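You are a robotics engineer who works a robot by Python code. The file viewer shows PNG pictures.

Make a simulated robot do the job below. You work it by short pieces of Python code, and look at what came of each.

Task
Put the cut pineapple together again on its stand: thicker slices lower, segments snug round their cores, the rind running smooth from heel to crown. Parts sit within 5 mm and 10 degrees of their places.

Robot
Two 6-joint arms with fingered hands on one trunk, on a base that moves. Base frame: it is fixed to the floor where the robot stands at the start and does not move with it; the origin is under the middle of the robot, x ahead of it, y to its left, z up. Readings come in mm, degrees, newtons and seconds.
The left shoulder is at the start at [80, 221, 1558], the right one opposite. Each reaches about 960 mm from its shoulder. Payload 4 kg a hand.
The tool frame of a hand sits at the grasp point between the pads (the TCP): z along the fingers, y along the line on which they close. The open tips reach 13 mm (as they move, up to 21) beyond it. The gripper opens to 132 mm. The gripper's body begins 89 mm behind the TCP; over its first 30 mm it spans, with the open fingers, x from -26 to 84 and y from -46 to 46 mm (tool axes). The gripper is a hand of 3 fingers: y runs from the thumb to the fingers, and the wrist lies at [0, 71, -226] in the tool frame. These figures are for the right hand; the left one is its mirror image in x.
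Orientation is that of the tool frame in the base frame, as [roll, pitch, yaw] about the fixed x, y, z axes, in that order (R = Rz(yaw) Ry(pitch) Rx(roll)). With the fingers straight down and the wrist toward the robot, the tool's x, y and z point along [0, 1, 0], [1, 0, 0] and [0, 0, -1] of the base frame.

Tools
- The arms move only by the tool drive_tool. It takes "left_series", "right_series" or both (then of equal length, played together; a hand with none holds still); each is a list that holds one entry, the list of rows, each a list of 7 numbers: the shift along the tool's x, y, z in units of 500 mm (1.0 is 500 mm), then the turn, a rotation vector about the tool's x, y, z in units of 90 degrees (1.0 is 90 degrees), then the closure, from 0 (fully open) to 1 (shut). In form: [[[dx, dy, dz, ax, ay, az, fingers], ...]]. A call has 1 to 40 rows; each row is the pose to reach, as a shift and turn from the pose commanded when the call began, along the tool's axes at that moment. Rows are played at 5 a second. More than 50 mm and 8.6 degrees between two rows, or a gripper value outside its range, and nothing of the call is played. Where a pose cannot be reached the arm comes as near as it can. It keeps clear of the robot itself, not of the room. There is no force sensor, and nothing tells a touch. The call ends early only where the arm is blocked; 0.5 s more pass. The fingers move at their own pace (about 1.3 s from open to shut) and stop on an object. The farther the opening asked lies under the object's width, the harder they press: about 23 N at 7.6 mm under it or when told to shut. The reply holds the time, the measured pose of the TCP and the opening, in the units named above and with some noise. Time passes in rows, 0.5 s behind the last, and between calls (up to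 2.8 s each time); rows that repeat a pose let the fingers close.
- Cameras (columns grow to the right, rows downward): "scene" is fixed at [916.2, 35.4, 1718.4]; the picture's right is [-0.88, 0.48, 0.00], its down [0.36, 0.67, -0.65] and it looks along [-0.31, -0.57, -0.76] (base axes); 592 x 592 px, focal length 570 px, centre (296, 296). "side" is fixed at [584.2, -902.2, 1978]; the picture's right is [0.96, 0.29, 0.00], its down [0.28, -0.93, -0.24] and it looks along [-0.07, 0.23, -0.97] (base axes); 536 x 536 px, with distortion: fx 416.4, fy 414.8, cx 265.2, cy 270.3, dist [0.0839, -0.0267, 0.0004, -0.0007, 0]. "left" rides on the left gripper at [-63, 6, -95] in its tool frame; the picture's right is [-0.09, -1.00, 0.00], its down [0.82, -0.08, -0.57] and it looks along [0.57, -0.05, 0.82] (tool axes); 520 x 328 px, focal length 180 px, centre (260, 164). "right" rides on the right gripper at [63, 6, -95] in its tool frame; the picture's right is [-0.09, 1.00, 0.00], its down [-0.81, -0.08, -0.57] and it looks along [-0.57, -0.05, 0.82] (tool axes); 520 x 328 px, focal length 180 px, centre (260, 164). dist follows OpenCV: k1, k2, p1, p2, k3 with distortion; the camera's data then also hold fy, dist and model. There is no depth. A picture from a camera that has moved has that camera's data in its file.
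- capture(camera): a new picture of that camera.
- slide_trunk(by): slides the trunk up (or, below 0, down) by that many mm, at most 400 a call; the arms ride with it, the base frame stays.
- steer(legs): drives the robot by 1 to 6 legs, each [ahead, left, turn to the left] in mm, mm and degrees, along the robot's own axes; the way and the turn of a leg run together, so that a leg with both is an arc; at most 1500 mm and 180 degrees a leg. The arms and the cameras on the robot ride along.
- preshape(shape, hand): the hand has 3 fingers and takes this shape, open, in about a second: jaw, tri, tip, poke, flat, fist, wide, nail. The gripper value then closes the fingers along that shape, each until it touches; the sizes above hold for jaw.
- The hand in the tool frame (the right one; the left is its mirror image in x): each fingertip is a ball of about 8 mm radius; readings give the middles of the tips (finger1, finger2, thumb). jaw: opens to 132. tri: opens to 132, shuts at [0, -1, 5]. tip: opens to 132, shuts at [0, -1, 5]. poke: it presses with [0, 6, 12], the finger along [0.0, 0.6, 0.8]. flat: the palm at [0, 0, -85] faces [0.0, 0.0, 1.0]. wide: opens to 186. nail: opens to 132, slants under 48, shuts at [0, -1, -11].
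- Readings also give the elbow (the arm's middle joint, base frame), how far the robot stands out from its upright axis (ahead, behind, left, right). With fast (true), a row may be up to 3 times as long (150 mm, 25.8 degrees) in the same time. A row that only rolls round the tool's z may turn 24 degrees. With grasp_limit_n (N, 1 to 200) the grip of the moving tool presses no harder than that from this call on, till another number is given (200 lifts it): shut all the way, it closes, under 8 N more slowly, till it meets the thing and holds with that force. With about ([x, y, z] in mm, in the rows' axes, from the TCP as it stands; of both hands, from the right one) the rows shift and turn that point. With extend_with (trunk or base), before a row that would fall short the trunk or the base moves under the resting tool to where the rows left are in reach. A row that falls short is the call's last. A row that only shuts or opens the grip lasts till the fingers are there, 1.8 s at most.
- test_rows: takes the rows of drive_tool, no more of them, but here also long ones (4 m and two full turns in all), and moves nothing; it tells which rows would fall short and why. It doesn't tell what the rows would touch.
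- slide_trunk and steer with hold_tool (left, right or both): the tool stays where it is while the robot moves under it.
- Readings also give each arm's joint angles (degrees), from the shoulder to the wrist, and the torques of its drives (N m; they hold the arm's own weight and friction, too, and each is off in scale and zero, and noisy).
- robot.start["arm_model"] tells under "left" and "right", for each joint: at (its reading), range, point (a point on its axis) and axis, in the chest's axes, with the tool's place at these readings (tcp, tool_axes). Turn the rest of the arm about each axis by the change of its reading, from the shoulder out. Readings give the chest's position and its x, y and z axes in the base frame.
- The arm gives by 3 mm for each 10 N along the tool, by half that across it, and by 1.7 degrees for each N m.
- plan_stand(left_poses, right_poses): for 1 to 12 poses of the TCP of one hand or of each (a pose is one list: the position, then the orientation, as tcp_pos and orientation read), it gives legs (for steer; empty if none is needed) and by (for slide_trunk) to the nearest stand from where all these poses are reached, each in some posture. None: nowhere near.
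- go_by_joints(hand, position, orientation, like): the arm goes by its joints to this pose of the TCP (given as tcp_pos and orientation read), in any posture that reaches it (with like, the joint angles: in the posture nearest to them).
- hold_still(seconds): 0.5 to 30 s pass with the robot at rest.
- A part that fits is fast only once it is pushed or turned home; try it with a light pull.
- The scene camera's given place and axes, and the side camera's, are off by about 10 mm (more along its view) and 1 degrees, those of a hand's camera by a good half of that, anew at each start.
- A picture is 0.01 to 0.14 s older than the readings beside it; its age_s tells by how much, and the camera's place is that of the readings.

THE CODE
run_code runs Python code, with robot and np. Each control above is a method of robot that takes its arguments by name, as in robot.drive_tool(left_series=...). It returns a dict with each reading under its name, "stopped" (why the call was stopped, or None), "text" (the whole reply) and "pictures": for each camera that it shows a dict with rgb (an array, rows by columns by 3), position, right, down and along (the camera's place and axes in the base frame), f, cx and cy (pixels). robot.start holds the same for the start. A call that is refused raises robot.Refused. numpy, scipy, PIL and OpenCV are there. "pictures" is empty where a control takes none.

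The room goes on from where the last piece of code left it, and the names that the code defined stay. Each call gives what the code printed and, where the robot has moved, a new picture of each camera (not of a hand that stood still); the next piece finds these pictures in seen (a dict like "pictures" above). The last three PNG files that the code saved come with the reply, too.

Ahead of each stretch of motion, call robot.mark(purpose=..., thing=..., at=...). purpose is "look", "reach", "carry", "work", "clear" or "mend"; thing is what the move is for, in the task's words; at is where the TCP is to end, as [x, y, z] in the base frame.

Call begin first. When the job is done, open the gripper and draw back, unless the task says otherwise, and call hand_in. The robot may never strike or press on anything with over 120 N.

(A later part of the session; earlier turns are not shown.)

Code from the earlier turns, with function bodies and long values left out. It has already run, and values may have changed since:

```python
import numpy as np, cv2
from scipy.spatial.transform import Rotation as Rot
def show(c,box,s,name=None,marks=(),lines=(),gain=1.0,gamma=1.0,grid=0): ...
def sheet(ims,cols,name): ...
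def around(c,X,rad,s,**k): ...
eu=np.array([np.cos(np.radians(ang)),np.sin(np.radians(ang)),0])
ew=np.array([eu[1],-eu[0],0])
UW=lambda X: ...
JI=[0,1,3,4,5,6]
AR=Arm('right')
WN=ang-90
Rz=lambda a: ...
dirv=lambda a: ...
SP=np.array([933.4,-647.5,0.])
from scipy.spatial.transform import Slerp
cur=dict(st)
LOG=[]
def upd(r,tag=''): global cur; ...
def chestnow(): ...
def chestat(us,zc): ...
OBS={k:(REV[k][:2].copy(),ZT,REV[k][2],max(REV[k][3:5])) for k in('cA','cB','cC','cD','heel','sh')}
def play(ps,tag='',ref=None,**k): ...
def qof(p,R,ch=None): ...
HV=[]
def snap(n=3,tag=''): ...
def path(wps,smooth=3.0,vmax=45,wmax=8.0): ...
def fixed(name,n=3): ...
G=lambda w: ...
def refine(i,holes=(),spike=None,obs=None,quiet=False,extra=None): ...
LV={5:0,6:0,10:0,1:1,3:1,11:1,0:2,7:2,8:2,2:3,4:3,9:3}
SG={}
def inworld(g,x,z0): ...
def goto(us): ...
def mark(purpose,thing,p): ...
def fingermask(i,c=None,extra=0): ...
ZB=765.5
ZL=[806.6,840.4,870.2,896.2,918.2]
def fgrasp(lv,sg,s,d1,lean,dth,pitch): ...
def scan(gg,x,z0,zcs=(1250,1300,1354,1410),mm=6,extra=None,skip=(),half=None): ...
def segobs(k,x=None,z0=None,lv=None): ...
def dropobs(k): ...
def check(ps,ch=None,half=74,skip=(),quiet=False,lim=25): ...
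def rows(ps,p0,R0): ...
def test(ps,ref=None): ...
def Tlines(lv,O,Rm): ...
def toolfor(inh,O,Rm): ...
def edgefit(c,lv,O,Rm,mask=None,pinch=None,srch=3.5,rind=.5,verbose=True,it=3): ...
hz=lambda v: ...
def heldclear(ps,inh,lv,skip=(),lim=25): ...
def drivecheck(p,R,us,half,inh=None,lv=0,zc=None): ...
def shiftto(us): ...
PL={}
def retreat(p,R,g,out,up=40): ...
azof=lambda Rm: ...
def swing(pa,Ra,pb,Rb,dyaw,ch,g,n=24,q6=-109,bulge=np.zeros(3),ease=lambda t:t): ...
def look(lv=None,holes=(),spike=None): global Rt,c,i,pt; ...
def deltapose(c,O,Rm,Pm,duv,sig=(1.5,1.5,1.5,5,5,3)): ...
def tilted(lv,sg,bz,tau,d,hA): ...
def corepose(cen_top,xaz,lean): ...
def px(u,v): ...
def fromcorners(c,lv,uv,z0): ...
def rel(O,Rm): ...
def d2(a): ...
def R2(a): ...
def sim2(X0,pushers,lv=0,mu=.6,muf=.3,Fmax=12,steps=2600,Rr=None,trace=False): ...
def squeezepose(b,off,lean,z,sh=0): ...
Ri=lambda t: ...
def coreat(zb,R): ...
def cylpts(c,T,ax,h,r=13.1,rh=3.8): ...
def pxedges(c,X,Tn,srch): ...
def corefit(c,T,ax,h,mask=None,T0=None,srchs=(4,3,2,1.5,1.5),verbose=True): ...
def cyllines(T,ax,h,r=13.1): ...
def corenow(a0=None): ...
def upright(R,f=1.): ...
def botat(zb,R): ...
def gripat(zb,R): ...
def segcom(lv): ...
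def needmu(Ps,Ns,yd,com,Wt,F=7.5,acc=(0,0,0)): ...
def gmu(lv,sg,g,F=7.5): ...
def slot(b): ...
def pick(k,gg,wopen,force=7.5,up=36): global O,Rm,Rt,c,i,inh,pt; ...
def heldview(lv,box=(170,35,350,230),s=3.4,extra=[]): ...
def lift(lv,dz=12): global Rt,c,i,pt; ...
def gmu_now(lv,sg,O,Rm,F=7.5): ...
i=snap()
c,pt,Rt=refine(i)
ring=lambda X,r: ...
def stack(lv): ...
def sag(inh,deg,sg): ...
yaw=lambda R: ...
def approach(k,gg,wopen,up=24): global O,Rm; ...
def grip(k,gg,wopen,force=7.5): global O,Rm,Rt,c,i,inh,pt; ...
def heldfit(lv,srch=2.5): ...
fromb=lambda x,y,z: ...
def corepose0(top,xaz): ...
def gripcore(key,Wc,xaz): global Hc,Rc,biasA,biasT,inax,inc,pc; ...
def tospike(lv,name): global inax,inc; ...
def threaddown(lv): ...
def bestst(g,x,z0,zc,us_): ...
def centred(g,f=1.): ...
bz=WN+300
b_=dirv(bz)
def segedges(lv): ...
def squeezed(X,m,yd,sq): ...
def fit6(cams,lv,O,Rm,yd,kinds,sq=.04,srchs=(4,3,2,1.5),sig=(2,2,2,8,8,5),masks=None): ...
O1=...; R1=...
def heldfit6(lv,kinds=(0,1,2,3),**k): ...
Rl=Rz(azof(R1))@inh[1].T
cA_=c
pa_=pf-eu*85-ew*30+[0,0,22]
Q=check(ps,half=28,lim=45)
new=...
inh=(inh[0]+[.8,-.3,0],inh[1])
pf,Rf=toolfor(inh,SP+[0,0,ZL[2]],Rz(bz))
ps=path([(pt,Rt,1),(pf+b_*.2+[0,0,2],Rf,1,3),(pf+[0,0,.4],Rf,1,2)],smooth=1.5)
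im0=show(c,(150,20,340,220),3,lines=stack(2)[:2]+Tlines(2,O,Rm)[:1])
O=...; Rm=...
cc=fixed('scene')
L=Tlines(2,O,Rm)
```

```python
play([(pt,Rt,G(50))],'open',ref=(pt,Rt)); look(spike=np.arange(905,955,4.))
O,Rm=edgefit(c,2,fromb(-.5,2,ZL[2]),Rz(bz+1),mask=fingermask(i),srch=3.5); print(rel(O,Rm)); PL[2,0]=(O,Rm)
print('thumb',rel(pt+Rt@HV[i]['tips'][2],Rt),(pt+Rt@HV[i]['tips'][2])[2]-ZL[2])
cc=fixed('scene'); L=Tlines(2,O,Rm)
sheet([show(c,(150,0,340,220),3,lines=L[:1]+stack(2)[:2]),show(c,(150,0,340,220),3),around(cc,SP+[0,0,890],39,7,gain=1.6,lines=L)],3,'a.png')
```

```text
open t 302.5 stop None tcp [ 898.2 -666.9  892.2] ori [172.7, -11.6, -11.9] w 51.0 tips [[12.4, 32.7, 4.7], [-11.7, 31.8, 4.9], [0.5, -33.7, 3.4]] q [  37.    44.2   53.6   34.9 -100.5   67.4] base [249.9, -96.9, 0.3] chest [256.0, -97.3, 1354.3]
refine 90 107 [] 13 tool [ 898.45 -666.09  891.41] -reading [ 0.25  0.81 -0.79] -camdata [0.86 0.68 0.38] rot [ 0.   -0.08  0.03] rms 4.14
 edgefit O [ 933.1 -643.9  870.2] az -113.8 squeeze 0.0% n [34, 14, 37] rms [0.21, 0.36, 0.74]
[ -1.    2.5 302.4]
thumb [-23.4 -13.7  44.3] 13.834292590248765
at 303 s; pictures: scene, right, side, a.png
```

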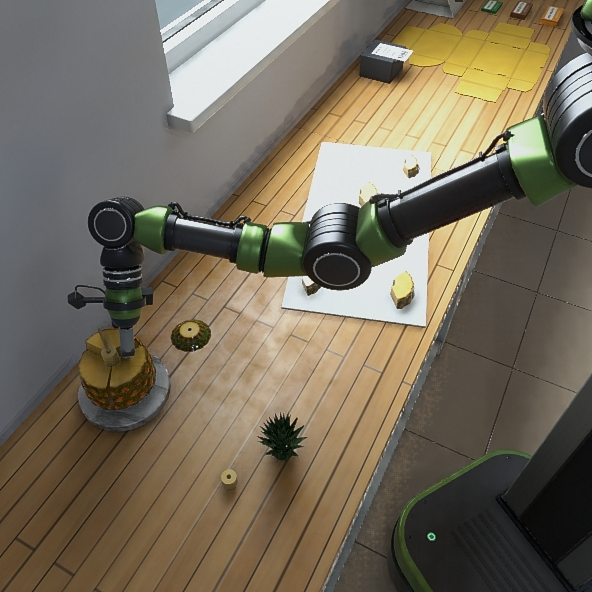

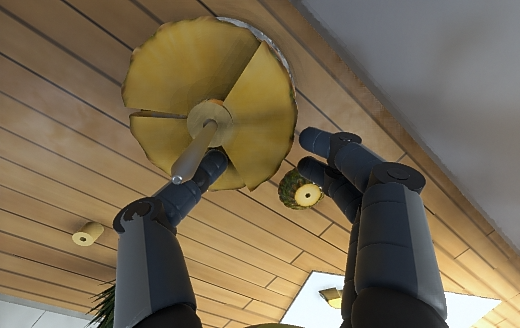

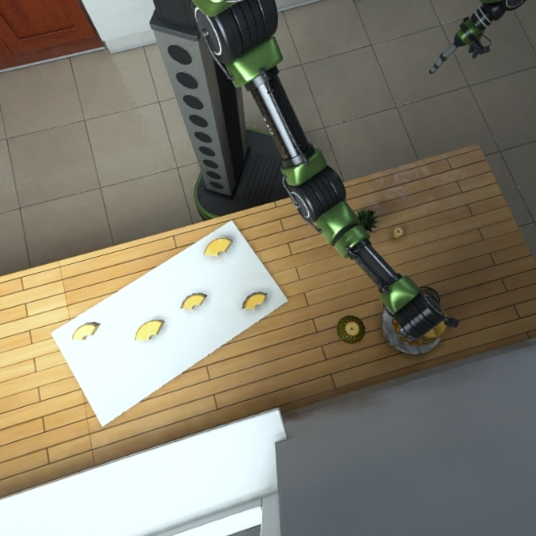

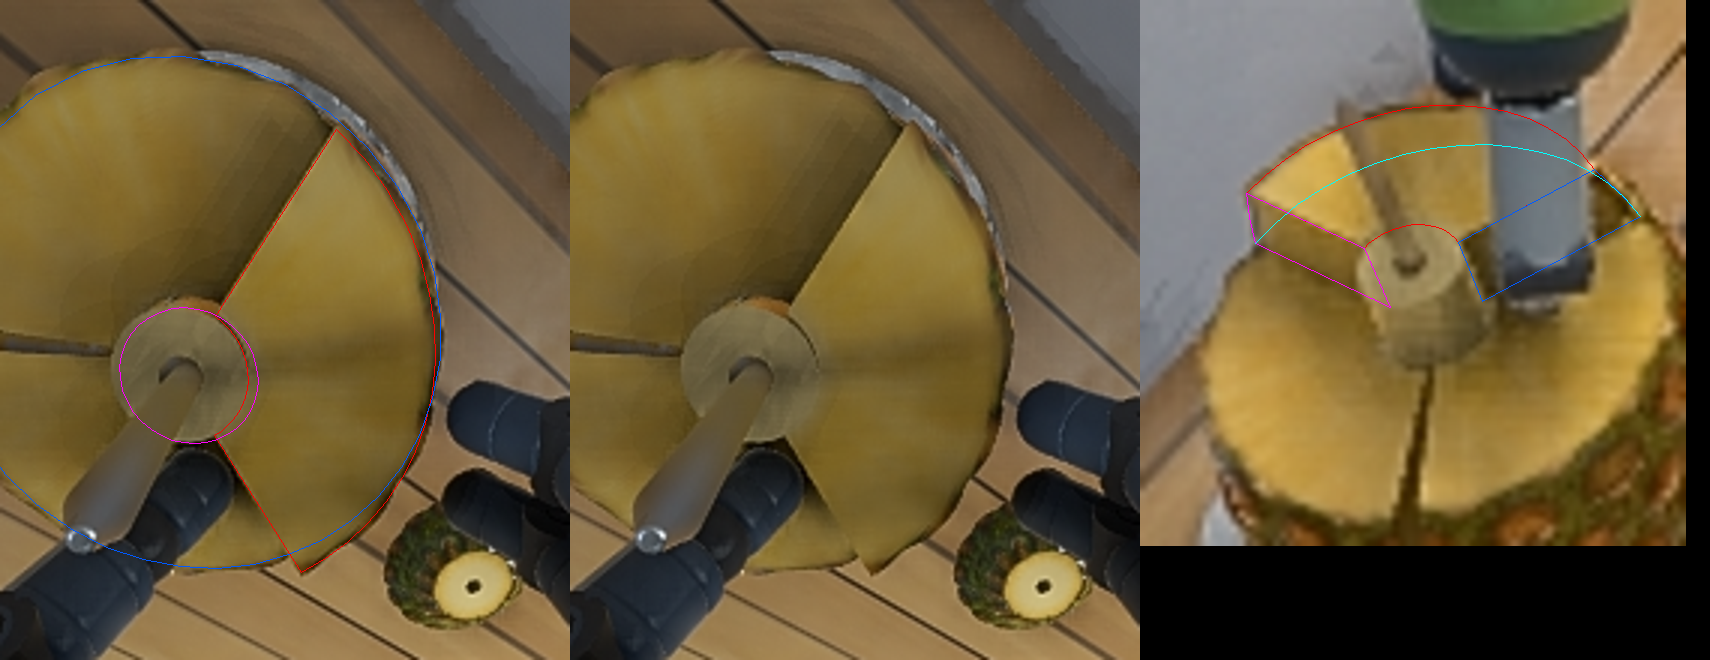

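```python
OBS.update(segobs('p0',np.r_[O[:2],azof(Rm)],ZL[2],2))
for d1,lean,pitch in((12,4,9.5),(14,5,9),(16,4,9.5)):
    g=fgrasp(2,1,21.7,d1,lean,14,pitch); print(d1,lean,gmu(2,1,g),g[2],bestst(g,slot(61),ZL[2],1355,range(600,800,10)),scan(g,SG[0],ZB,zcs=(1355,)))
g2p=centred(fgrasp(2,1,21.7,14,5,14,9),.8); pg,Rg=inworld(g2p,SG[0],ZB); ch=chestnow()
for us,dw in((-160,0),(-160,60),(-120,60)):
    tr=pg+[0,0,85]+shiftto(us)+ew*dw; print(us,tr,UW(tr),yaw(Rg),qof(tr,Rg).round(0))
    rt=retreat(pt,Rt,G(50),-eu*45-ew*15,up=34); pa=rt[-1][0]; print(pa,qof(pa,Rt).round(0))
    w=swing(pa,Rt,tr,Rg,(yaw(Rg)-yaw(Rt))%360,ch,G(58),bulge=-ew*20)
    ps=path(rt+w[1:],smooth=2); check(ps,half=36,lim=40); P=np.array([p[0] for p in ps]); print('   len',np.linalg.norm(np.diff(P,axis=0),axis=1).sum().round(),'z',P[:,2].min().round(),P[:,2].max().round())
    drivecheck(tr,Rg,us,38)
```

```text
12 4 (0.451171875, [np.float64(7.6), np.float64(4.4), np.float64(14.0)]) 43.100000000002325 (np.float64(11.4), 730) 1355 R -675..-100(32@-200) wall 443 spike 575 | 1355 L 25..100(13@50) wall 443 spike 575
14 5 (0.45703125, [np.float64(8.4), np.float64(4.9), np.float64(14.0)]) 42.35000000000237 (np.float64(12.9), 740) 1355 R -675..-100(32@-200) wall 443 spike 578 | 1355 L 0..75(14@50) wall 443 spike 578
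16 4 (0.451171875, [np.float64(7.9), np.float64(4.7), np.float64(14.0)]) 41.45000000000242 (np.float64(13.5), 740) 1355 R -675..-125(31@-225) wall 442 spike 575 | 1355 L 0..100(14@50) wall 442 spike 575
-160 [ 524.7 -455.3  871.8] [183.6  98.4] -155.92688497287975 [  36.  -26.  140.  -11.  -85. -150.]
[ 846.9 -673.   924.4] [  40.   39.   69.   36. -110.   71.]
  swing tilt 43
 n 37 margins [ 67.  40.   7. 127.   4.  22.] minJ4 52 step 8.0 qend [  35.  -26.  140.  -11.  -85. -150.] {'spike': '18 thumb r0', 'heel': '38 thumb r0', 'ring1': '8 thumb r0', 'core': '7 thumb r0', 'sp0': '1 finger r0'}
   len 522.0 z 872.0 940.0
  drive {}
-160 [ 558.  -505.2  871.8] [183.6 158.4] -155.92688497287975 [  40.  -16.  133.   -9.  -87. -155.]
[ 846.9 -673.   924.4] [  40.   39.   69.   36. -110.   71.]
  swing tilt 42
 n 37 margins [ 67.  50.  14. 127.   4.  17.] minJ4 52 step 8.0 qend [  40.  -16.  133.   -9.  -87. -155.] {'spike': '18 thumb r0', 'heel': '38 thumb r0', 'ring1': '8 thumb r0', 'core': '7 thumb r0', 'sp0': '1 finger r0'}
   len 475.0 z 872.0 938.0
  drive {}
-120 [ 524.8 -527.4  871.8] [143.6 158.4] -155.92688497287975 [  49.  -17.  134.   -4.  -86. -163.]
[ 846.9 -673.   924.4] [  40.   39.   69.   36. -110.   71.]
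  swing tilt 42
 n 37 margins [ 58.  49.  13. 127.   4.   9.] minJ4 52 step 9.0 qend [  49.  -17.  134.   -5.  -86. -163.] {'spike': '18 thumb r0', 'heel': '38 thumb r0', 'ring1': '8 thumb r0', 'core': '7 thumb r0', 'sp0': '1 finger r0'}
   len 492.0 z 872.0 938.0
  drive {}
at 303 s; pictures: none, as the robot has not moved
```

```python
us=-165; tr=pg+[0,0,85]+shiftto(us)+ew*45
w=swing(pa,Rt,tr,Rg,(yaw(Rg)-yaw(Rt))%360,ch,G(58),bulge=-ew*20); ps=path(rt+w[1:],smooth=2); check(ps,half=36,lim=40)
if test(ps,ref=(pt,Rt)):
    mark('reach','pineapple segment (third slice, second)',pg)
    play(ps,'swing',ref=(pt,Rt))
    if abs(cur['right_joint angles'][JI[5]]+153)<15:
        goto(us); look(); approach(0,g2p,58).save('a.png')
```

```text
swing tilt 42
 n 37 margins [ 67.  48.  12. 127.   4.  19.] minJ4 52 step 8.0 qend [  38.  -18.  135.  -10.  -87. -153.] {'spike': '18 thumb r0', 'heel': '38 thumb r0', 'ring1': '8 thumb r0', 'core': '7 thumb r0', 'sp0': '1 finger r0'}
 test: every row is in reach | max step 27.5 mm 9.0 deg
swing t 310.9 stop None tcp [ 553.9 -488.8  872.2] ori [170.9, 4.8, -156.4] w 59.4 tips [[12.0, 37.7, 5.6], [-12.7, 36.6, 4.8], [0.2, -38.9, 3.8]] q [  38.8  -18.7  135.   -10.   -86.5 -153.1] base [249.9, -96.9, 0.3] chest [256.9, -97.6, 1355.4]
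steer t 313.3 stop None tcp [ 329.8 -640.5  871.2] ori [170.9, 4.8, -156.3] w 59.4 tips [[12.0, 37.7, 5.6], [-12.7, 36.6, 4.8], [0.2, -38.9, 3.8]] q [  38.9  -18.7  135.    -9.9  -86.4 -153.2] base [26.2, -248.4, 0.3] chest [29.8, -248.4, 1355.3]
refine 91 134 [] 0 tool [ 330.49 -641.48  871.58] -reading [ 0.69 -0.98  0.38] -camdata [ 1.14  0.77 -0.16] rot [ 0.03 -0.03  0.  ] rms 0.86
 n 6 margins [ 70.  39.  13. 151.  29.  20.] minJ4 130 step 4.0 qend [  33.  -27.  130.  -13.  -75. -145.] {'s0': '8 thumb r5'}
over t 314.3 stop None tcp [ 321.  -618.1  845.6] ori [170.9, 4.8, -156.3] w 59.4 tips [[12.0, 37.7, 5.6], [-12.7, 36.6, 4.8], [0.2, -38.9, 3.8]] q [  35.8  -23.9  134.1  -11.6  -80.9 -149.2] base [26.3, -248.4, 0.3] chest [31.8, -246.5, 1354.7]
refine 92 137 [] 0 tool [ 320.81 -618.33  845.44] -reading [-0.19 -0.23 -0.16] -camdata [0.69 0.31 0.08] rot [ 0.03  0.03 -0.08] rms 1.03
 off [  9.8 -17.3  34.7]
 edgefit O [ 345.8 -614.7  765.5] az 134.0 squeeze 0.0% n [34, 14, 37] rms [0.15, 0.49, 0.75]
 was [ 343.7 -616.1  132.9]
at 314 s; pictures: scene, right, left, side, a.png
```

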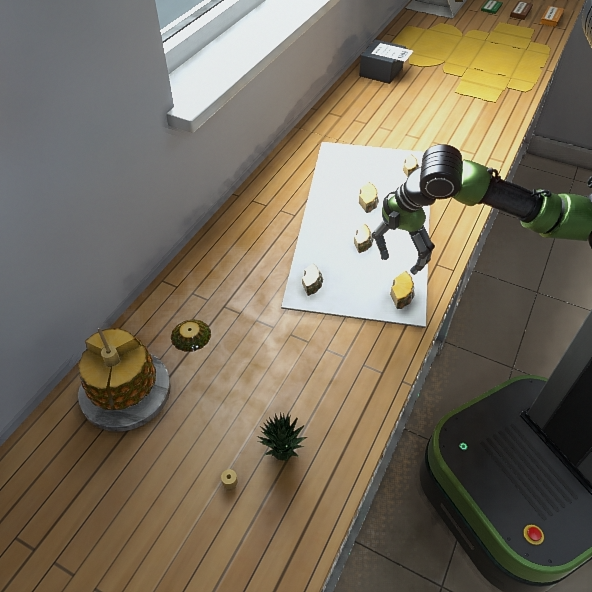

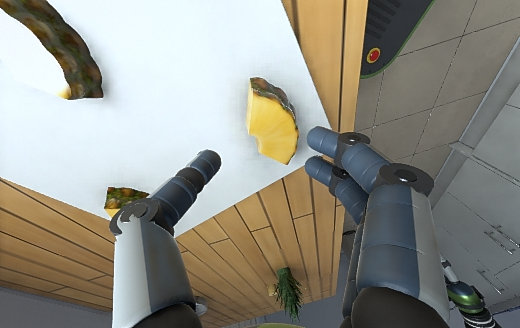

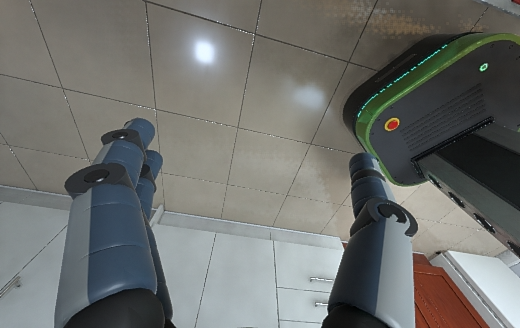

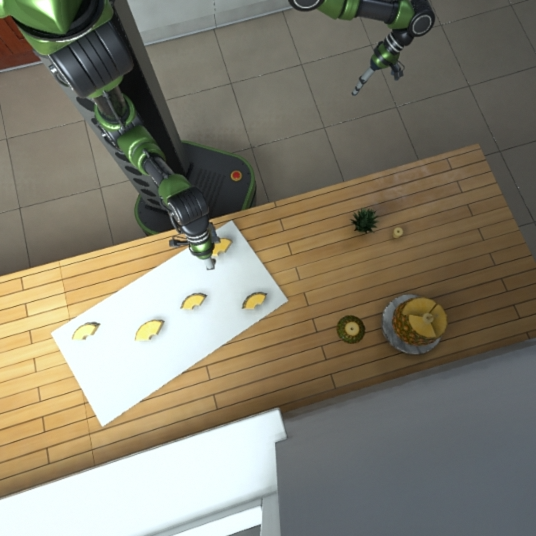

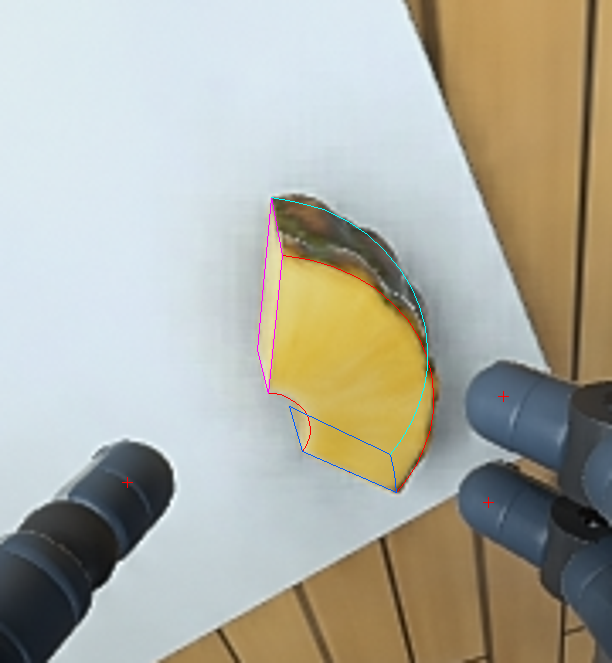

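```python
print(LOG[-1][1]['text'][:900])
pg,Rg=inworld(g2p,SG[0],ZB)
ps=path([(pt,Rt,G(58)),(pg+[0,0,24],Rg,G(58),20),(pg,Rg,G(58),10)],smooth=2)
r=robot.test_rows(right_series=[rows(ps,pt,Rt)]); print(r['text'][:900])
for u in(-165,-200,-240,-300): print(u,qof(pg,Rg,chestat(u,1355)).round(0))
```

```text
clock: 314.3
left_tcp_pos: [639.5, 109.8, 764.2]
left_orientation: [-180.0, 0.0, 132.2]
left_gripper_width: 131.8
left_shape: jaw
left_fingertips: [[-11.5, 74.5, 5.5], [11.8, 73.9, 5.4], [-0.1, -75.4, 4.1]]
left_joint angles: [17.2, 43.8, 0.0, 32.3, 17.0, -112.4, 26.1]
left_joint torques: [-2.98, 21.78, 0.33, 4.45, 0.28, -0.42, -0.08]
left_elbow: [382.7, 61.4, 1111.1]
right_tcp_pos: [321.0, -618.1, 845.6]
right_orientation: [170.9, 4.8, -156.3]
right_gripper_width: 59.4
right_shape: wide
right_fingertips: [[12.0, 37.7, 5.6], [-12.7, 36.6, 4.8], [0.2, -38.9, 3.8]]
right_joint angles: [35.8, -23.9, 0.0, 134.1, -11.6, -80.9, -149.2]
right_joint torques: [0.08, -0.03, 0.2, 8.48, -0.27, 0.62, -0.2]
right_elbow: [14.9, -399.0, 997.0]
right hand out of reach, approached as far as the arm can: row 3 (row 3: the arm would meet the robot's body; short by 10.0 mm and 0.0 degrees)
right joints allow
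right hand would fall short: row 1, 2, 3, 4, 5, 6, 7 (row 1: the arm would meet the robot's body; short by 5.0 mm and 0.0 degrees; the last pose is in reach with the trunk moved by 200.0 mm; with extend_with the robot looks for a place from which the rows are in reach)
right fingertips at the last pose, as now bent (base frame): [[285.0, -570.0, 785.0], [306.0, -560.0, 788.0], [329.0, -632.0, 776.0]]
-165 [  34.  -28.  126.  -12.  -70. -146.]
-200 [  25.  -26.  125.  -16.  -73. -138.]
-240 [  17.  -22.  122.  -20.  -77. -130.]
-300 [   8.  -15.  117.  -23.  -81. -122.]
at 314 s; pictures: scene, side
```

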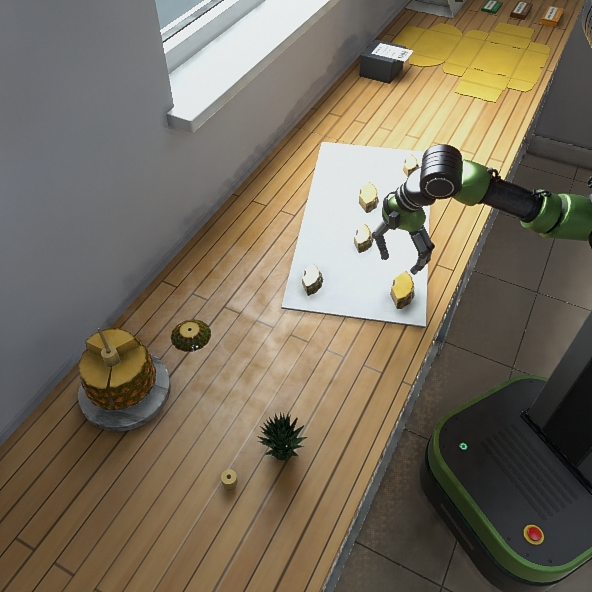

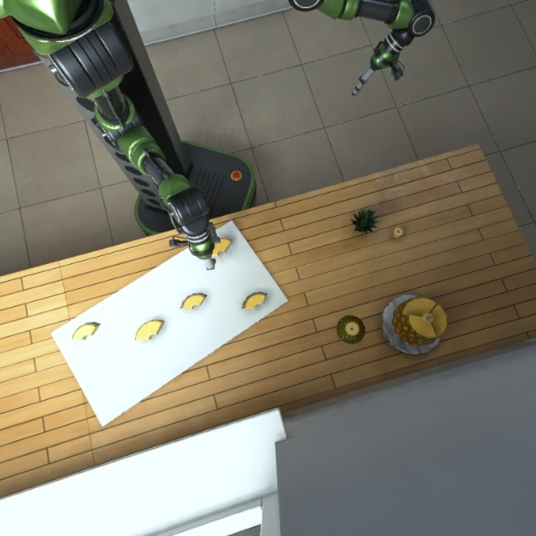

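```python
cp,cR_=chestnow(); print(qof(pg,Rg,(cp-ew*60,cR_)).round(0))
d=cR_.T@(-ew*60)
upd(robot.steer(legs=[[float(d[0]),float(d[1]),0.]],hold_tool='right'),'back'); look()
ps=path([(pt,Rt,G(58)),(pg+[0,0,24],Rg,G(58),20),(pg,Rg,G(58),10)],smooth=2)
if test(ps,ref=(pt,Rt)): approach(0,g2p,58).save('a.png')
```

```text
[  38.  -18.  120.  -10.  -72. -151.]
back t 316.3 stop None tcp [ 320.4 -618.4  843.8] ori [170.9, 4.8, -156.3] w 59.4 tips [[12.0, 37.7, 5.6], [-12.7, 36.6, 4.8], [0.2, -38.9, 3.8]] q [  40.3  -14.3  127.    -9.3  -82.7 -153.9] base [-0.5, -200.6, 0.2] chest [-1.3, -199.2, 1355.2]
refine 93 139 [] 0 tool [ 320.72 -619.71  844.97] -reading [ 0.32 -1.31  1.17] -camdata [ 0.9  -0.01  0.59] rot [ 0.08  0.02 -0.11] rms 0.97
 test: every row is in reach | max step 16.2 mm 0.5 deg
 n 5 margins [ 68.  48.  21. 154.  33.  19.] minJ4 124 step 2.0 qend [  38.  -18.  124.  -10.  -76. -152.] {'s0': '7 thumb r4'}
over t 317.6 stop None tcp [ 312.1 -598.4  810.5] ori [171.1, 4.7, -155.2] w 59.4 tips [[12.0, 37.7, 5.6], [-12.7, 36.6, 4.8], [0.2, -38.9, 3.8]] q [  38.2  -18.7  124.6  -10.1  -76.3 -151.7] base [-0.5, -200.6, 0.2] chest [-1.2, -197.1, 1354.7]
refine 94 134 [] 0 tool [ 311.76 -599.58  811.69] -reading [-0.34 -1.18  1.19] -camdata [ 1.76 -0.76 -0.27] rot [0.01 0.1  0.  ] rms 1.13
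 off [-1.   0.7  0.9]
 edgefit O [ 345.8 -615.3  765.5] az 133.7 squeeze 0.0% n [34, 14, 37] rms [0.13, 0.83, 0.77]
 was [ 345.8 -614.7  134. ]
at 318 s; pictures: scene, right, left, side, a.png
```

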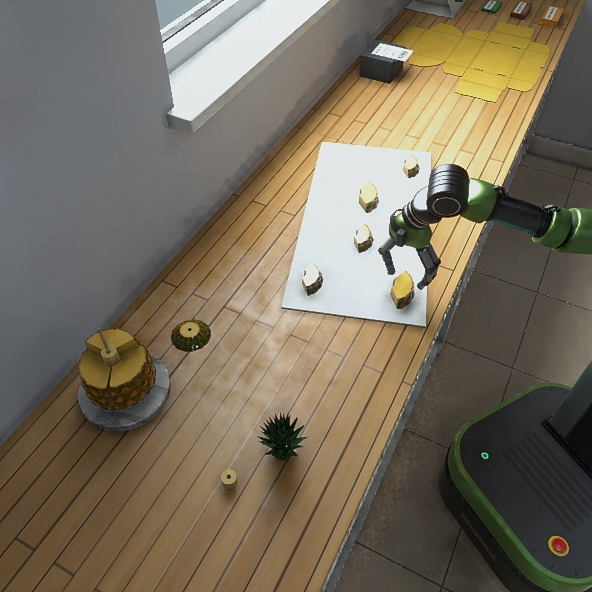

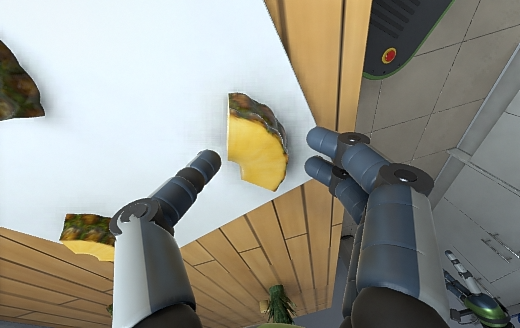

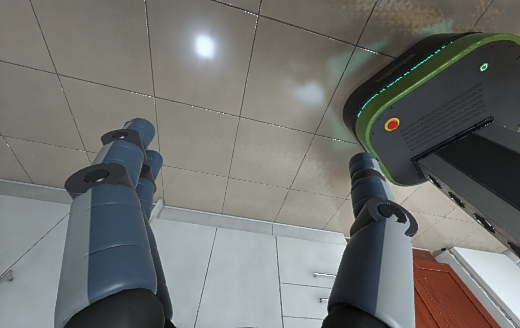

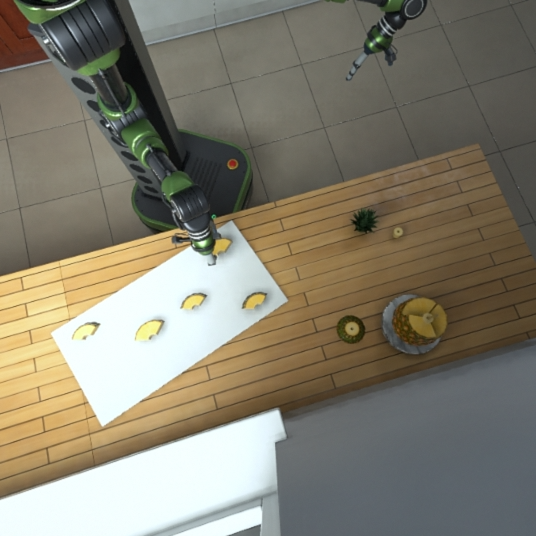

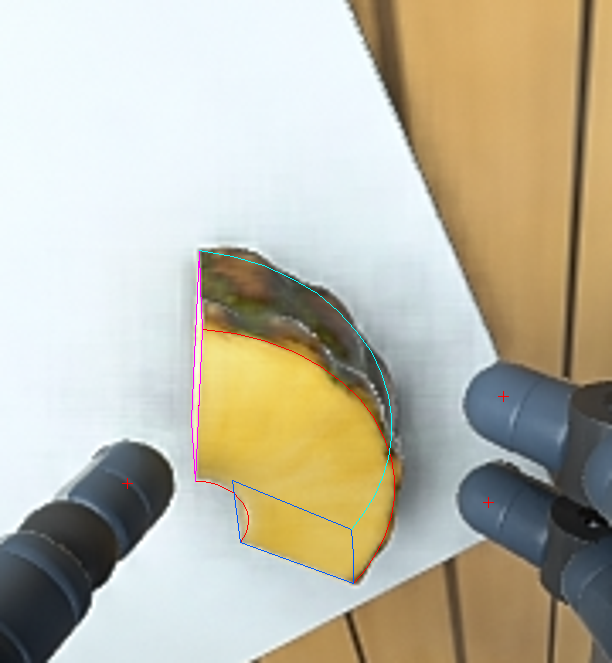

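```python
def grip(k,gg,wopen,force=7.5,n=6):
    global c,pt,Rt,O,Rm,inh,i
    lv=LV[k]; pg,Rg=inworld(gg,SG[k],ZB)
    ps=path([(pt,Rt,G(wopen)),(pg+[0,0,12],Rg,G(wopen),12),(pg,Rg,G(wopen),8)],smooth=1.5)
    r=play(ps+[(pg,Rg,G(wopen))]+[(pg,Rg,1)]*n,'grip',ref=(pt,Rt),grasp_limit_n=force); i=snap(); c,pt,Rt=refine(i); print(' off',pt-pg)
    O,Rm=edgefit(c,lv,np.r_[SG[k][:2],ZB],Rz(SG[k][2]),pinch=hz(Rt[:,1]),srch=2.5); print(' was',SG[k])
    inh=(Rt.T@(O-pt),Rt.T@Rm); dropobs('s%d'%k); sg=1 if (Rm.T@(pt+Rt@HV[i]['tips'][2]-O))[1]>0 else -1; print(' mu',gmu_now(lv,sg,O,Rm))
    return heldview(lv)
im1=grip(0,g2p,58)
bz=WN+62.5; b_=dirv(bz); pf,Rf=toolfor(inh,SP+[0,0,ZL[2]],Rz(bz)); mark('carry','pineapple segment (third slice, second)',pf)
im2=lift(2); sheet([im1,im2],2,'a.png'); new=heldfit6(2,(0,1,2,3))
print(pf,yaw(Rf))
for us in(710,735,760):
    print(us,end=''); check([(pf+b_*20+[0,0,15],Rf),(pf,Rf)],chestat(us,1355),half=28,lim=45)
```

```text
grip t 320.7 stop None tcp [ 312.6 -599.2  785.7] ori [170.8, 5.3, -154.7] w 41.0 tips [[12.5, 24.0, 4.4], [-11.8, 31.2, 5.4], [-0.2, -29.0, 2.9]] q [  38.8  -19.1  120.7   -9.3  -71.4 -151.9] base [-0.5, -200.6, 0.2] chest [-1.2, -197.1, 1354.7]
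refine 95 112 [] 0 tool [ 312.91 -600.73  785.84] -reading [ 0.31 -1.53  0.14] -camdata [-0.75 -0.1  -0.09] rot [-0.06 -0.02 -0.12] rms 1.31
 off [ 0.1 -0.1 -0.9]
 edgefit O [ 346.4 -614.1  765.5] az 134.7 squeeze 1.2% n [34, 14, 37] rms [0.6, 0.56, 0.49]
 was [ 345.8 -615.3  133.7]
 mu ((0.4921875, [np.float64(9.2), np.float64(6.7), np.float64(13.0)]), array([[60.2, 18. , 18.6],
       [59. , -7.2, 21. ],
       [ 6.1, 22.8, 13. ]]))
lift t 321.9 stop None tcp [ 312.4 -600.9  796.5] ori [170.9, 5.3, -154.7] w 39.6 tips [[11.7, 23.4, 5.6], [-11.8, 31.2, 5.4], [-0.1, -29.3, 3.8]] q [  38.8  -18.9  122.5   -9.2  -73.4 -152.2] base [-0.5, -200.6, 0.2] chest [-1.2, -197.1, 1354.7]
refine 96 122 [] 0 tool [ 312.91 -600.95  797.97] -reading [ 0.51 -0.05  1.47] -camdata [ 0.87 -1.32  0.48] rot [-0.05 -0.01 -0.09] rms 1.22
 fit6 [-0.   0.8 -0.3  2.6  1.7 -1.1  3.6] cost 9 O [ 345.5 -613.4  775.7] az 133.6 up [ 1.7 -2.5]
 moved [-0.3  0.7  0.4] turn [-2.9  0.2  1.4]
[ 963.  -628.2  890.5] 76.95499435450085
710 n 2 margins [ 31.  74.  41. 133.  11. 107.] minJ4 43 step 2.0 qend [  76.   50.   43.  -31. -102.  -65.] {'spike': '12 thumb r1', 'heel': '33 thumb r1', 'ring1': '3 thumb r1', 'core': '2 thumb r1', 'sp0': '19 thumb r1'}
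735 n 2 margins [ 29.  71.  36. 133.  14. 106.] minJ4 38 step 3.0 qend [ 78.  53.  38. -31. -99. -66.] {'spike': '12 thumb r1', 'heel': '33 thumb r1', 'ring1': '3 thumb r1', 'core': '2 thumb r1', 'sp0': '19 thumb r1'}
760 n 2 margins [ 27.  67.  28. 133.  17. 107.] minJ4 30 step 3.0 qend [ 80.  57.  30. -31. -94. -65.] {'spike': '12 thumb r1', 'heel': '33 thumb r1', 'ring1': '3 thumb r1', 'core': '2 thumb r1', 'sp0': '19 thumb r1'}
at 322 s; pictures: scene, right, side, a.png
```

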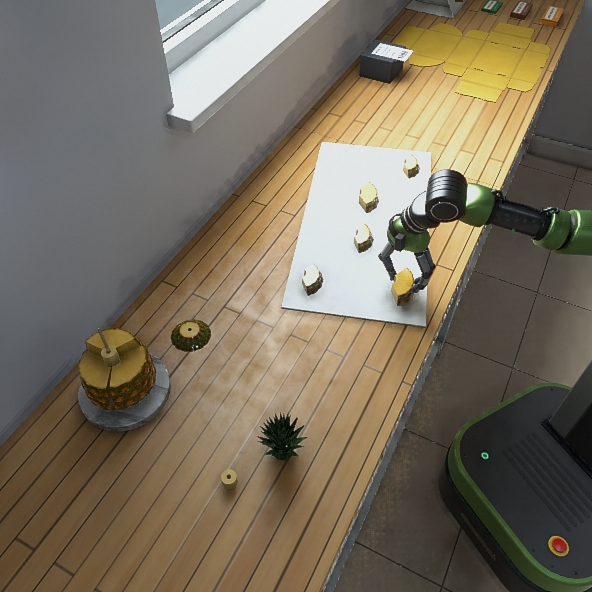

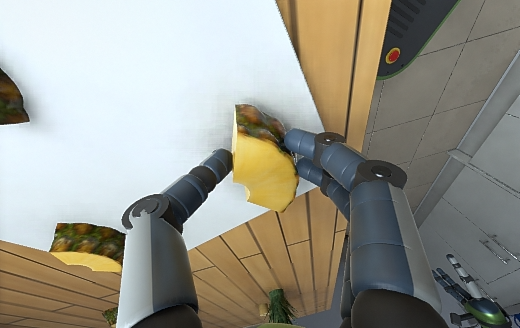

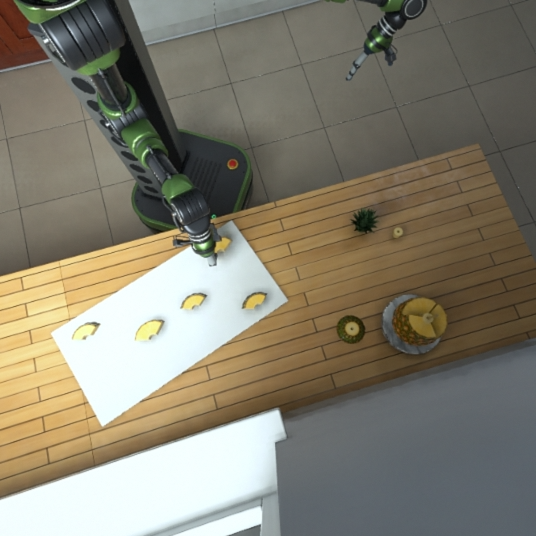

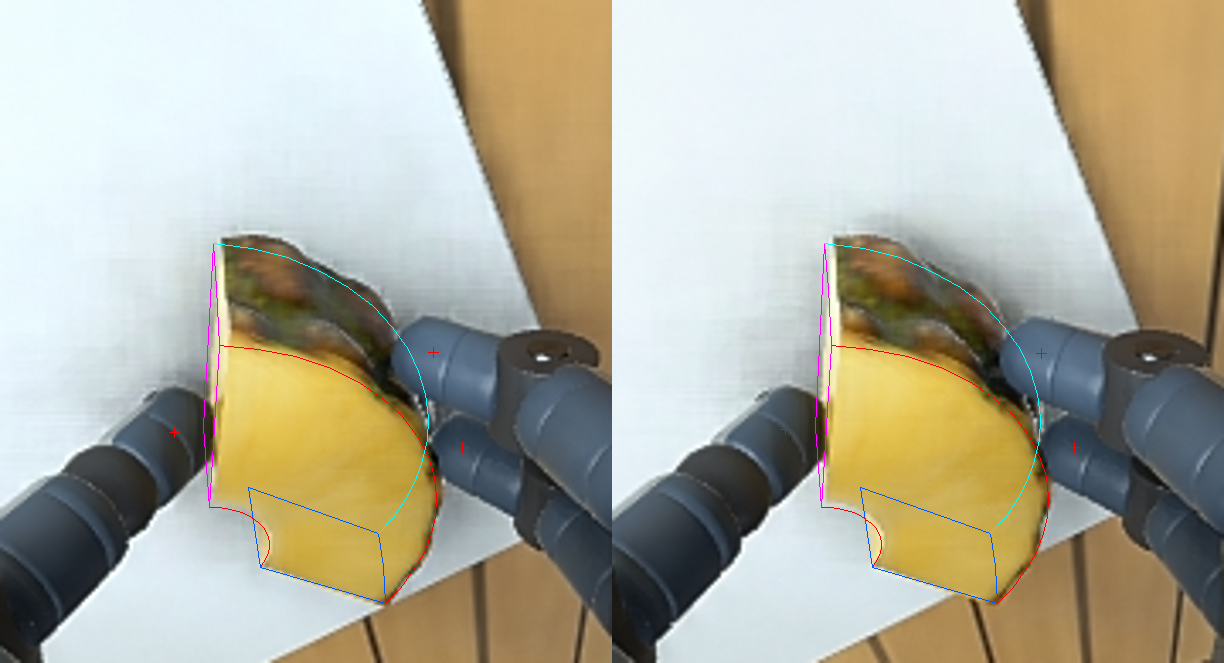

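```python
c95,p95,R95=HV[95]['ref']; inh=(R95.T@(np.array([345.9,-614.3,ZB])-p95),R95.T@Rz(133.9))
pf,Rf=toolfor(inh,SP+[0,0,ZL[2]],Rz(bz)); us=735
Rtr=Rz(18)@Rf; pre=pf-ew*130+eu*30+[0,0,22]; tr=pre+shiftto(us); sl_=Slerp([0,1],Rot.from_matrix([Rt,Rtr]))
ps=path([(pt,Rt,1),(pt+[0,0,30]+ew*6,Rt,1,16),(pt+(tr-pt)*[.3,.3,.7],Ri(.3),1,30),(tr,Rtr,1,30)],smooth=3.5,wmax=6.5); Q=check(ps,half=30,lim=30); heldclear(ps,inh,2,lim=15); drivecheck(tr,Rtr,us,30,inh,2)
if test(ps,ref=(pt,Rt)):
    play(ps,'carry',ref=(pt,Rt)); goto(us); look(lv=2,spike=np.arange(905,955,4.)); new=heldfit6(2,(0,1,2,3))
    sheet([heldview(2,(190,70,340,230),4),heldview(2,(150,70,390,326),2.5,stack(2))],2,'a.png')
    ps=path([(pt,Rt,1),(pf+b_*55-ew*25+[0,0,18],Rz(4)@Rf,1,22),(pf+b_*28+[0,0,11],Rf,1,14),(pf+b_*9+[0,0,5],Rf,1,8)],smooth=2.5); check(ps,half=28,lim=45); heldclear(ps,inh,2)
```

```text
n 23 margins [ 26.  48.  20. 131.   6.  20.] minJ4 90 step 4.0 qend [  81.   25.   90.  -33. -109.  -98.] {'table': '22 thumb r0'}
  held {'table': '15 r0'}
  drive {'ring1': '56 finger t0.90'}
  held {'ring1': '23 r19', 'sp0': '48 r18'}
 test: every row is in reach | max step 24.2 mm 6.3 deg
carry t 327.5 stop None tcp [ 127.  -952.5  914. ] ori [171.2, 5.4, 95.7] w 39.0 tips [[11.7, 23.4, 5.6], [-12.1, 30.4, 5.5], [0.1, -27.6, 3.6]] q [  81.1   24.6   91.7  -33.5 -109.4  -98.4] base [-0.5, -200.6, 0.2] chest [-1.3, -199.9, 1354.5]
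steer t 332.8 stop None tcp [ 905.4 -510.9  913.8] ori [171.3, 5.5, 94.0] w 39.1 tips [[12.4, 22.3, 3.7], [-12.1, 30.4, 5.5], [0.1, -27.6, 3.6]] q [  81.1   24.6   91.7  -33.5 -109.4  -98.5] base [795.5, 247.1, -1.3] chest [799.3, 245.1, 1355.5]
refine 97 111 [] 13 tool [ 905.31 -511.73  913.58] -reading [-0.09 -0.83 -0.22] -camdata [-0.78 -0.01  0.66] rot [ 0.11  0.02 -0.02] rms 0.72
 fit6 [-0.2  1.4  0.7  2.7 -0.2 -1.1  2.4] cost 12 O [ 880.2 -534.9  893.3] az 21.4 up [ 0.  -2.8]
 moved [ 1.3  0.  -0.8] turn [-0.3  2.5  1.6]
 n 14 margins [ 27.  75.  43. 130.   5.  75.] minJ4 45 step 6.0 qend [  76.   49.   45.  -31. -102.  -68.] {'spike': '15 thumb r13', 'heel': '38 thumb r13', 'ring1': '8 thumb r13', 'core': '5 thumb r13', 'sp0': '24 thumb r13'}
  held {'spike': '17 r13', 'ring1': '5 r13', 'core': '7 r13', 'sp0': '5 r13'}
at 333 s; pictures: scene, right, left, side, a.png
```

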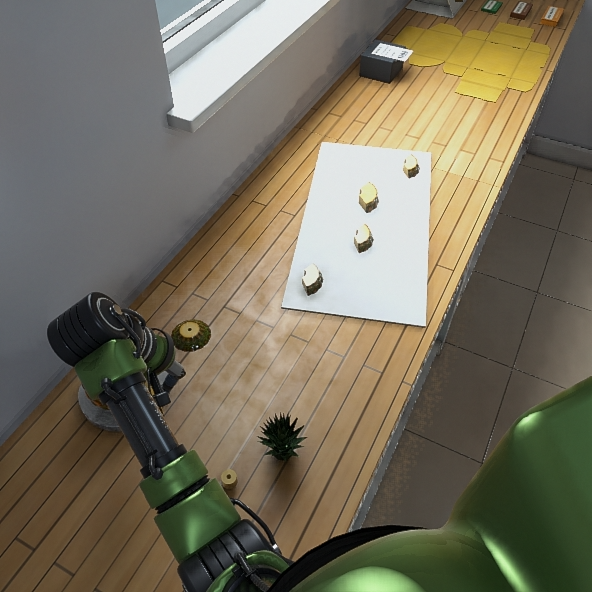

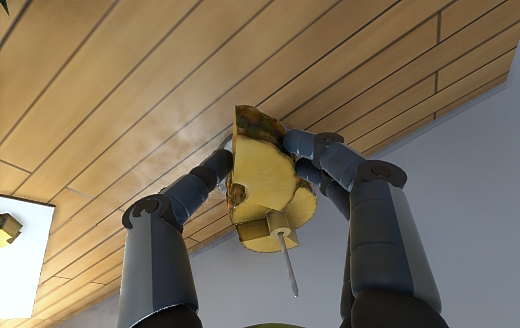

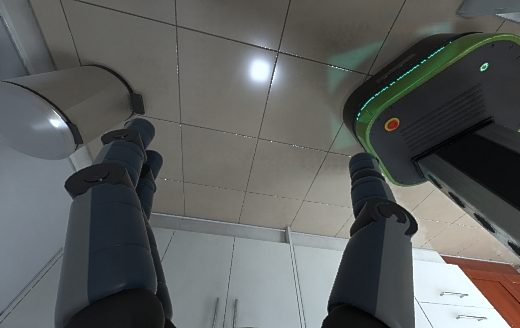

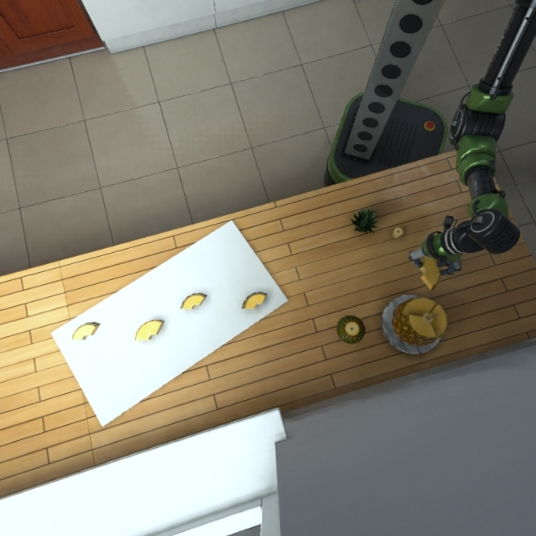

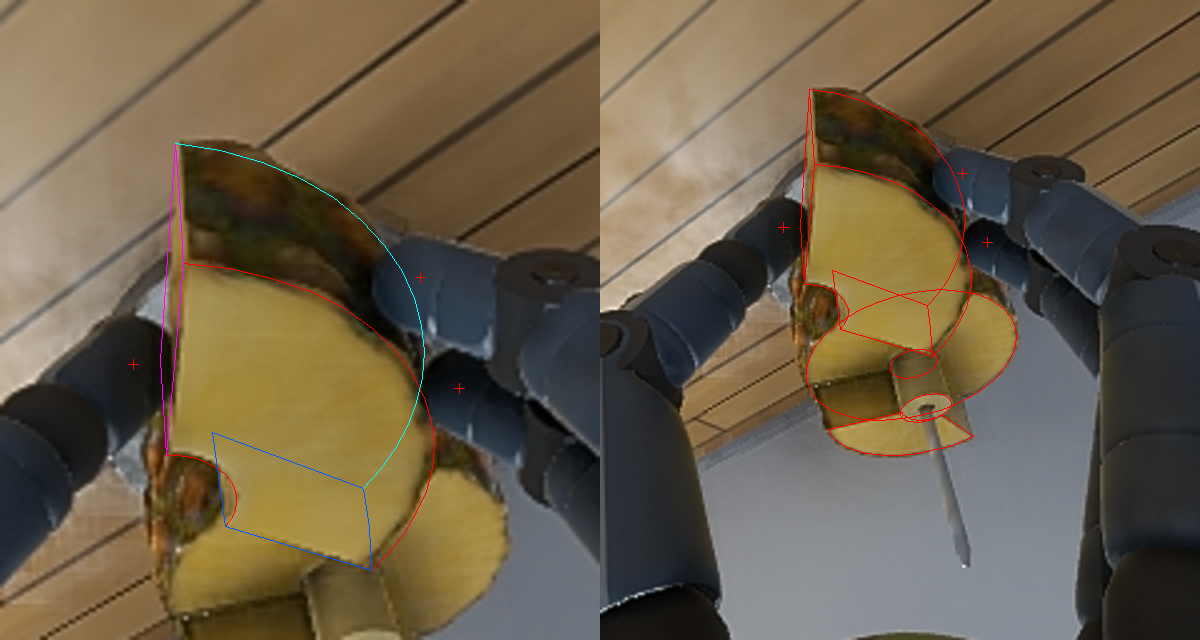

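```python
inh=sag(inh,1.0,1); pf,Rf=toolfor(inh,SP+[0,0,ZL[2]],Rz(bz))
ps=path([(pt,Rt,1),(pf+b_*55-ew*25+[0,0,18],Rz(4)@Rf,1,22),(pf+b_*28+[0,0,11],Rf,1,14),(pf+b_*9+[0,0,5],Rf,1,8)],smooth=2.5)
if test(ps,ref=(pt,Rt)):
    play(ps,'near',ref=(pt,Rt)); look(lv=2,spike=np.arange(905,955,4.)); print('off',pt-ps[-1][0]); new=heldfit6(2,(0,1,2,3)); new2=heldfit(2)
    cs=fixed('side'); L=Tlines(2,pt+Rt@inh[0],Rt@inh[1])
    sheet([heldview(2,(170,70,350,260),3.4,stack(2)),around(cs,SP+[0,0,890],27,11,gain=1.6,lines=L[:1]+stack(2)[3:])],2,'a.png')
```

```text
test: every row is in reach | max step 20.1 mm 1.9 deg
near t 335.9 stop None tcp [ 972.2 -626.9  896. ] ori [171.1, 6.8, 77.5] w 39.1 tips [[12.4, 22.3, 3.7], [-12.1, 30.4, 5.5], [0.1, -27.6, 3.6]] q [  76.1   47.3   49.1  -31.5 -102.8  -68.6] base [795.5, 247.2, -1.3] chest [799.4, 244.7, 1354.9]
refine 98 58 [] 13 tool [ 971.9  -627.84  895.58] -reading [-0.3  -0.94 -0.42] -camdata [-2.35  0.87  0.26] rot [ 0.23  0.   -0.03] rms 1.11
off [ 0.4 -0.6  0. ]
 fit6 [ 0.2  0.9  0.5  1.4 -1.  -1.1  2.6] cost 7 O [ 941.3 -644.   875.2] az 5.1 up [-0.8 -1.3]
 moved [ 0.8  0.1 -0.6] turn [-0.5  1.4  1.4]
 edgefit O [ 940.6 -645.   875.4] az 5.7 squeeze 2.7% n [34, 14, 37] rms [0.38, 0.06, 0.52]
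 moved [ 0.6 -0.4 -0.1] turn 0.54
at 336 s; pictures: scene, right, side, a.png
```

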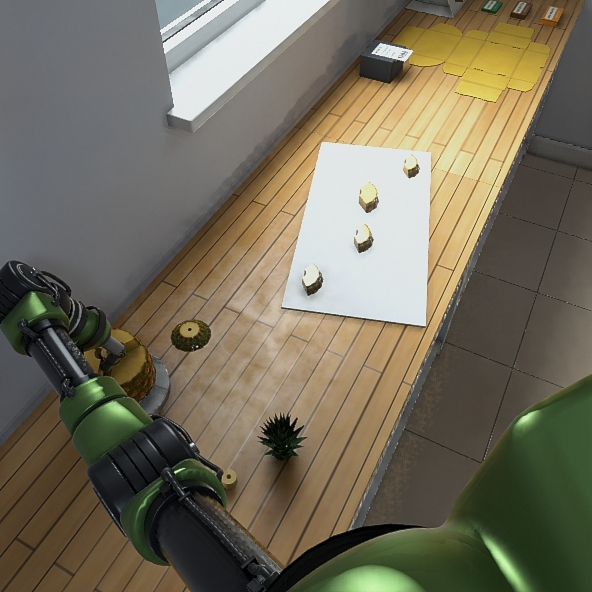

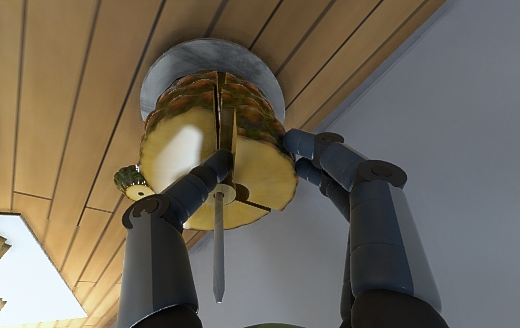

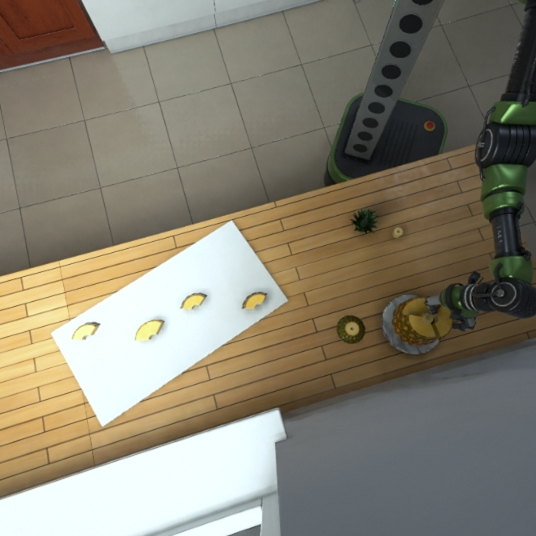

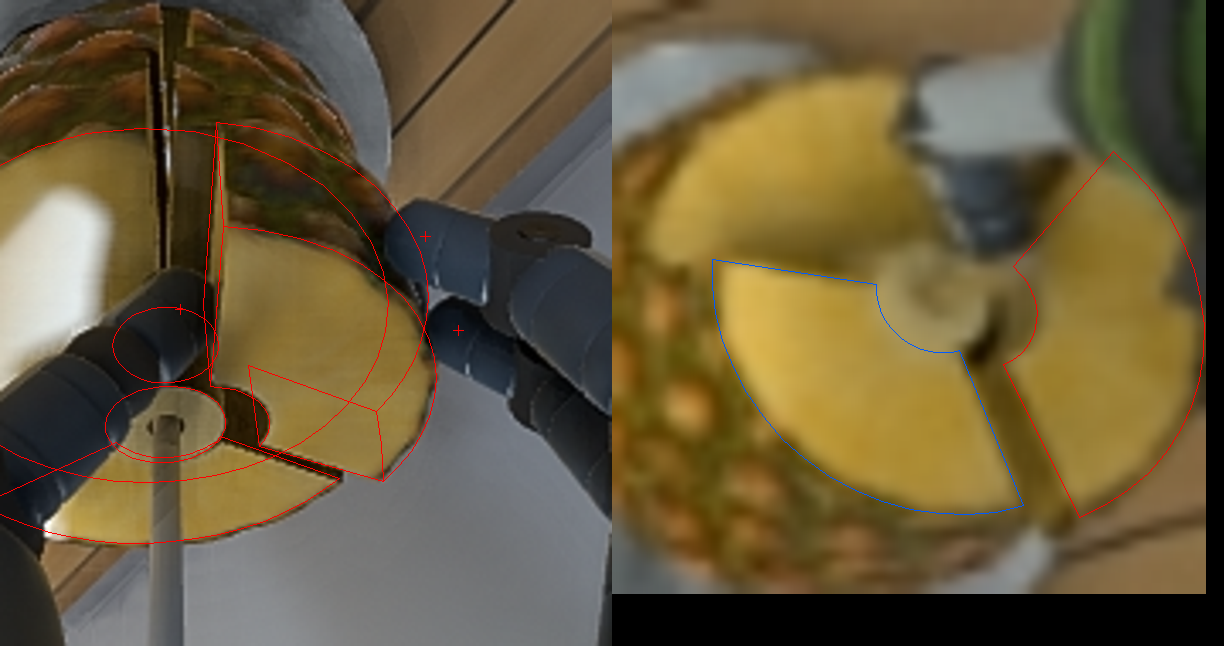

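```python
inh=new2; bz=WN+62; pf,Rf=toolfor(inh,fromb(0,.7,ZL[2]),Rz(bz))
ps=path([(pt,Rt,1),(pf+b_*.2+[0,0,2],Rf,1,3),(pf+[0,0,.5],Rf,1,2)],smooth=1.5); check(ps,half=28)
play(ps,'home',ref=(pt,Rt)); look(lv=2,spike=np.arange(905,955,4.)); print('off',pt-ps[-1][0]); new=heldfit(2); O,Rm=pt+Rt@new[0],Rt@new[1]; print(rel(O,Rm),O[2]-ZL[2],'thumb z',(pt+Rt@HV[i]['tips'][2])[2]-ZL[2])
im0=heldview(2,(170,70,350,260),3,stack(2)[:2])
if np.hypot(*(O-SP)[:2])<2 and -.6<O[2]-ZL[2]<1.8:
    play([(pt,Rt,G(53))],'open',ref=(pt,Rt)); look(spike=np.arange(905,955,4.)); fm=fingermask(i)
    PL[2,1]=edgefit(c,2,O*[1,1,0]+[0,0,ZL[2]],Rz(bz),mask=fm,srch=2.5); print(rel(*PL[2,1])); print(rel(*edgefit(c,2,*PL[2,0],mask=fm,srch=2)))
cs=fixed('side'); L=stack(2)[3:]
sheet([im0,show(c,(170,70,350,260),3,lines=L),around(cs,SP+[0,0,890],27,10,gain=1.6,lines=L)],3,'a.png')
```

```text
n 6 margins [ 30.  76.  45. 133.  13. 104.] minJ4 47 step 0.0 qend [  77.   48.   47.  -31. -101.  -68.] {'spike': '12 thumb r5', 'ring1': '4 thumb r5', 'core': '2 thumb r5', 'sp0': '19 thumb r5'}
home t 337.3 stop None tcp [ 962.8 -626.5  890.7] ori [170.8, 6.3, 77.6] w 39.1 tips [[12.4, 22.3, 3.7], [-12.1, 30.4, 5.5], [0.1, -27.6, 3.6]] q [  77.1   46.9   49.2  -31.1 -102.1  -69.4] base [795.5, 247.2, -1.3] chest [799.4, 244.8, 1354.9]
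refine 99 54 [] 13 tool [ 962.22 -627.29  891.26] -reading [-0.58 -0.79  0.56] -camdata [ 0.35 -0.23  1.15] rot [0.04 0.03 0.06] rms 1.00
off [-1.2  1.2  0.2]
 edgefit O [ 931.1 -644.6  870.8] az 5.5 squeeze 2.1% n [29, 14, 37] rms [0.17, 0.25, 0.5]
 moved [-0.1  0.   0. ] turn 0.25
[-1.6  0.4 61.7] 0.5555401856818207 thumb z 13.120196564500588
open t 338.4 stop None tcp [ 962.9 -627.   890.3] ori [170.8, 6.3, 77.6] w 53.8 tips [[11.9, 34.3, 4.8], [-11.9, 34.7, 6.0], [0.2, -35.9, 3.5]] q [  77.1   47.1   48.9  -31.  -102.   -69.3] base [795.5, 247.2, -1.3] chest [799.4, 244.8, 1354.9]
refine 100 47 [] 13 tool [ 962.33 -627.73  890.79] -reading [-0.57 -0.73  0.49] -camdata [ 0.36 -0.18  0.98] rot [0.   0.02 0.06] rms 1.02
 edgefit O [ 931.3 -645.1  870.2] az 5.3 squeeze 0.0% n [34, 14, 37] rms [0.16, 0.28, 0.51]
[-1.   0.2 61.6]
 edgefit O [ 932.4 -644.2  870.2] az -112.6 squeeze 0.0% n [26, 9, 28] rms [0.15, 0.26, 0.49]
[ -1.2   1.6 303.7]
at 338 s; pictures: scene, right, side, a.png
```

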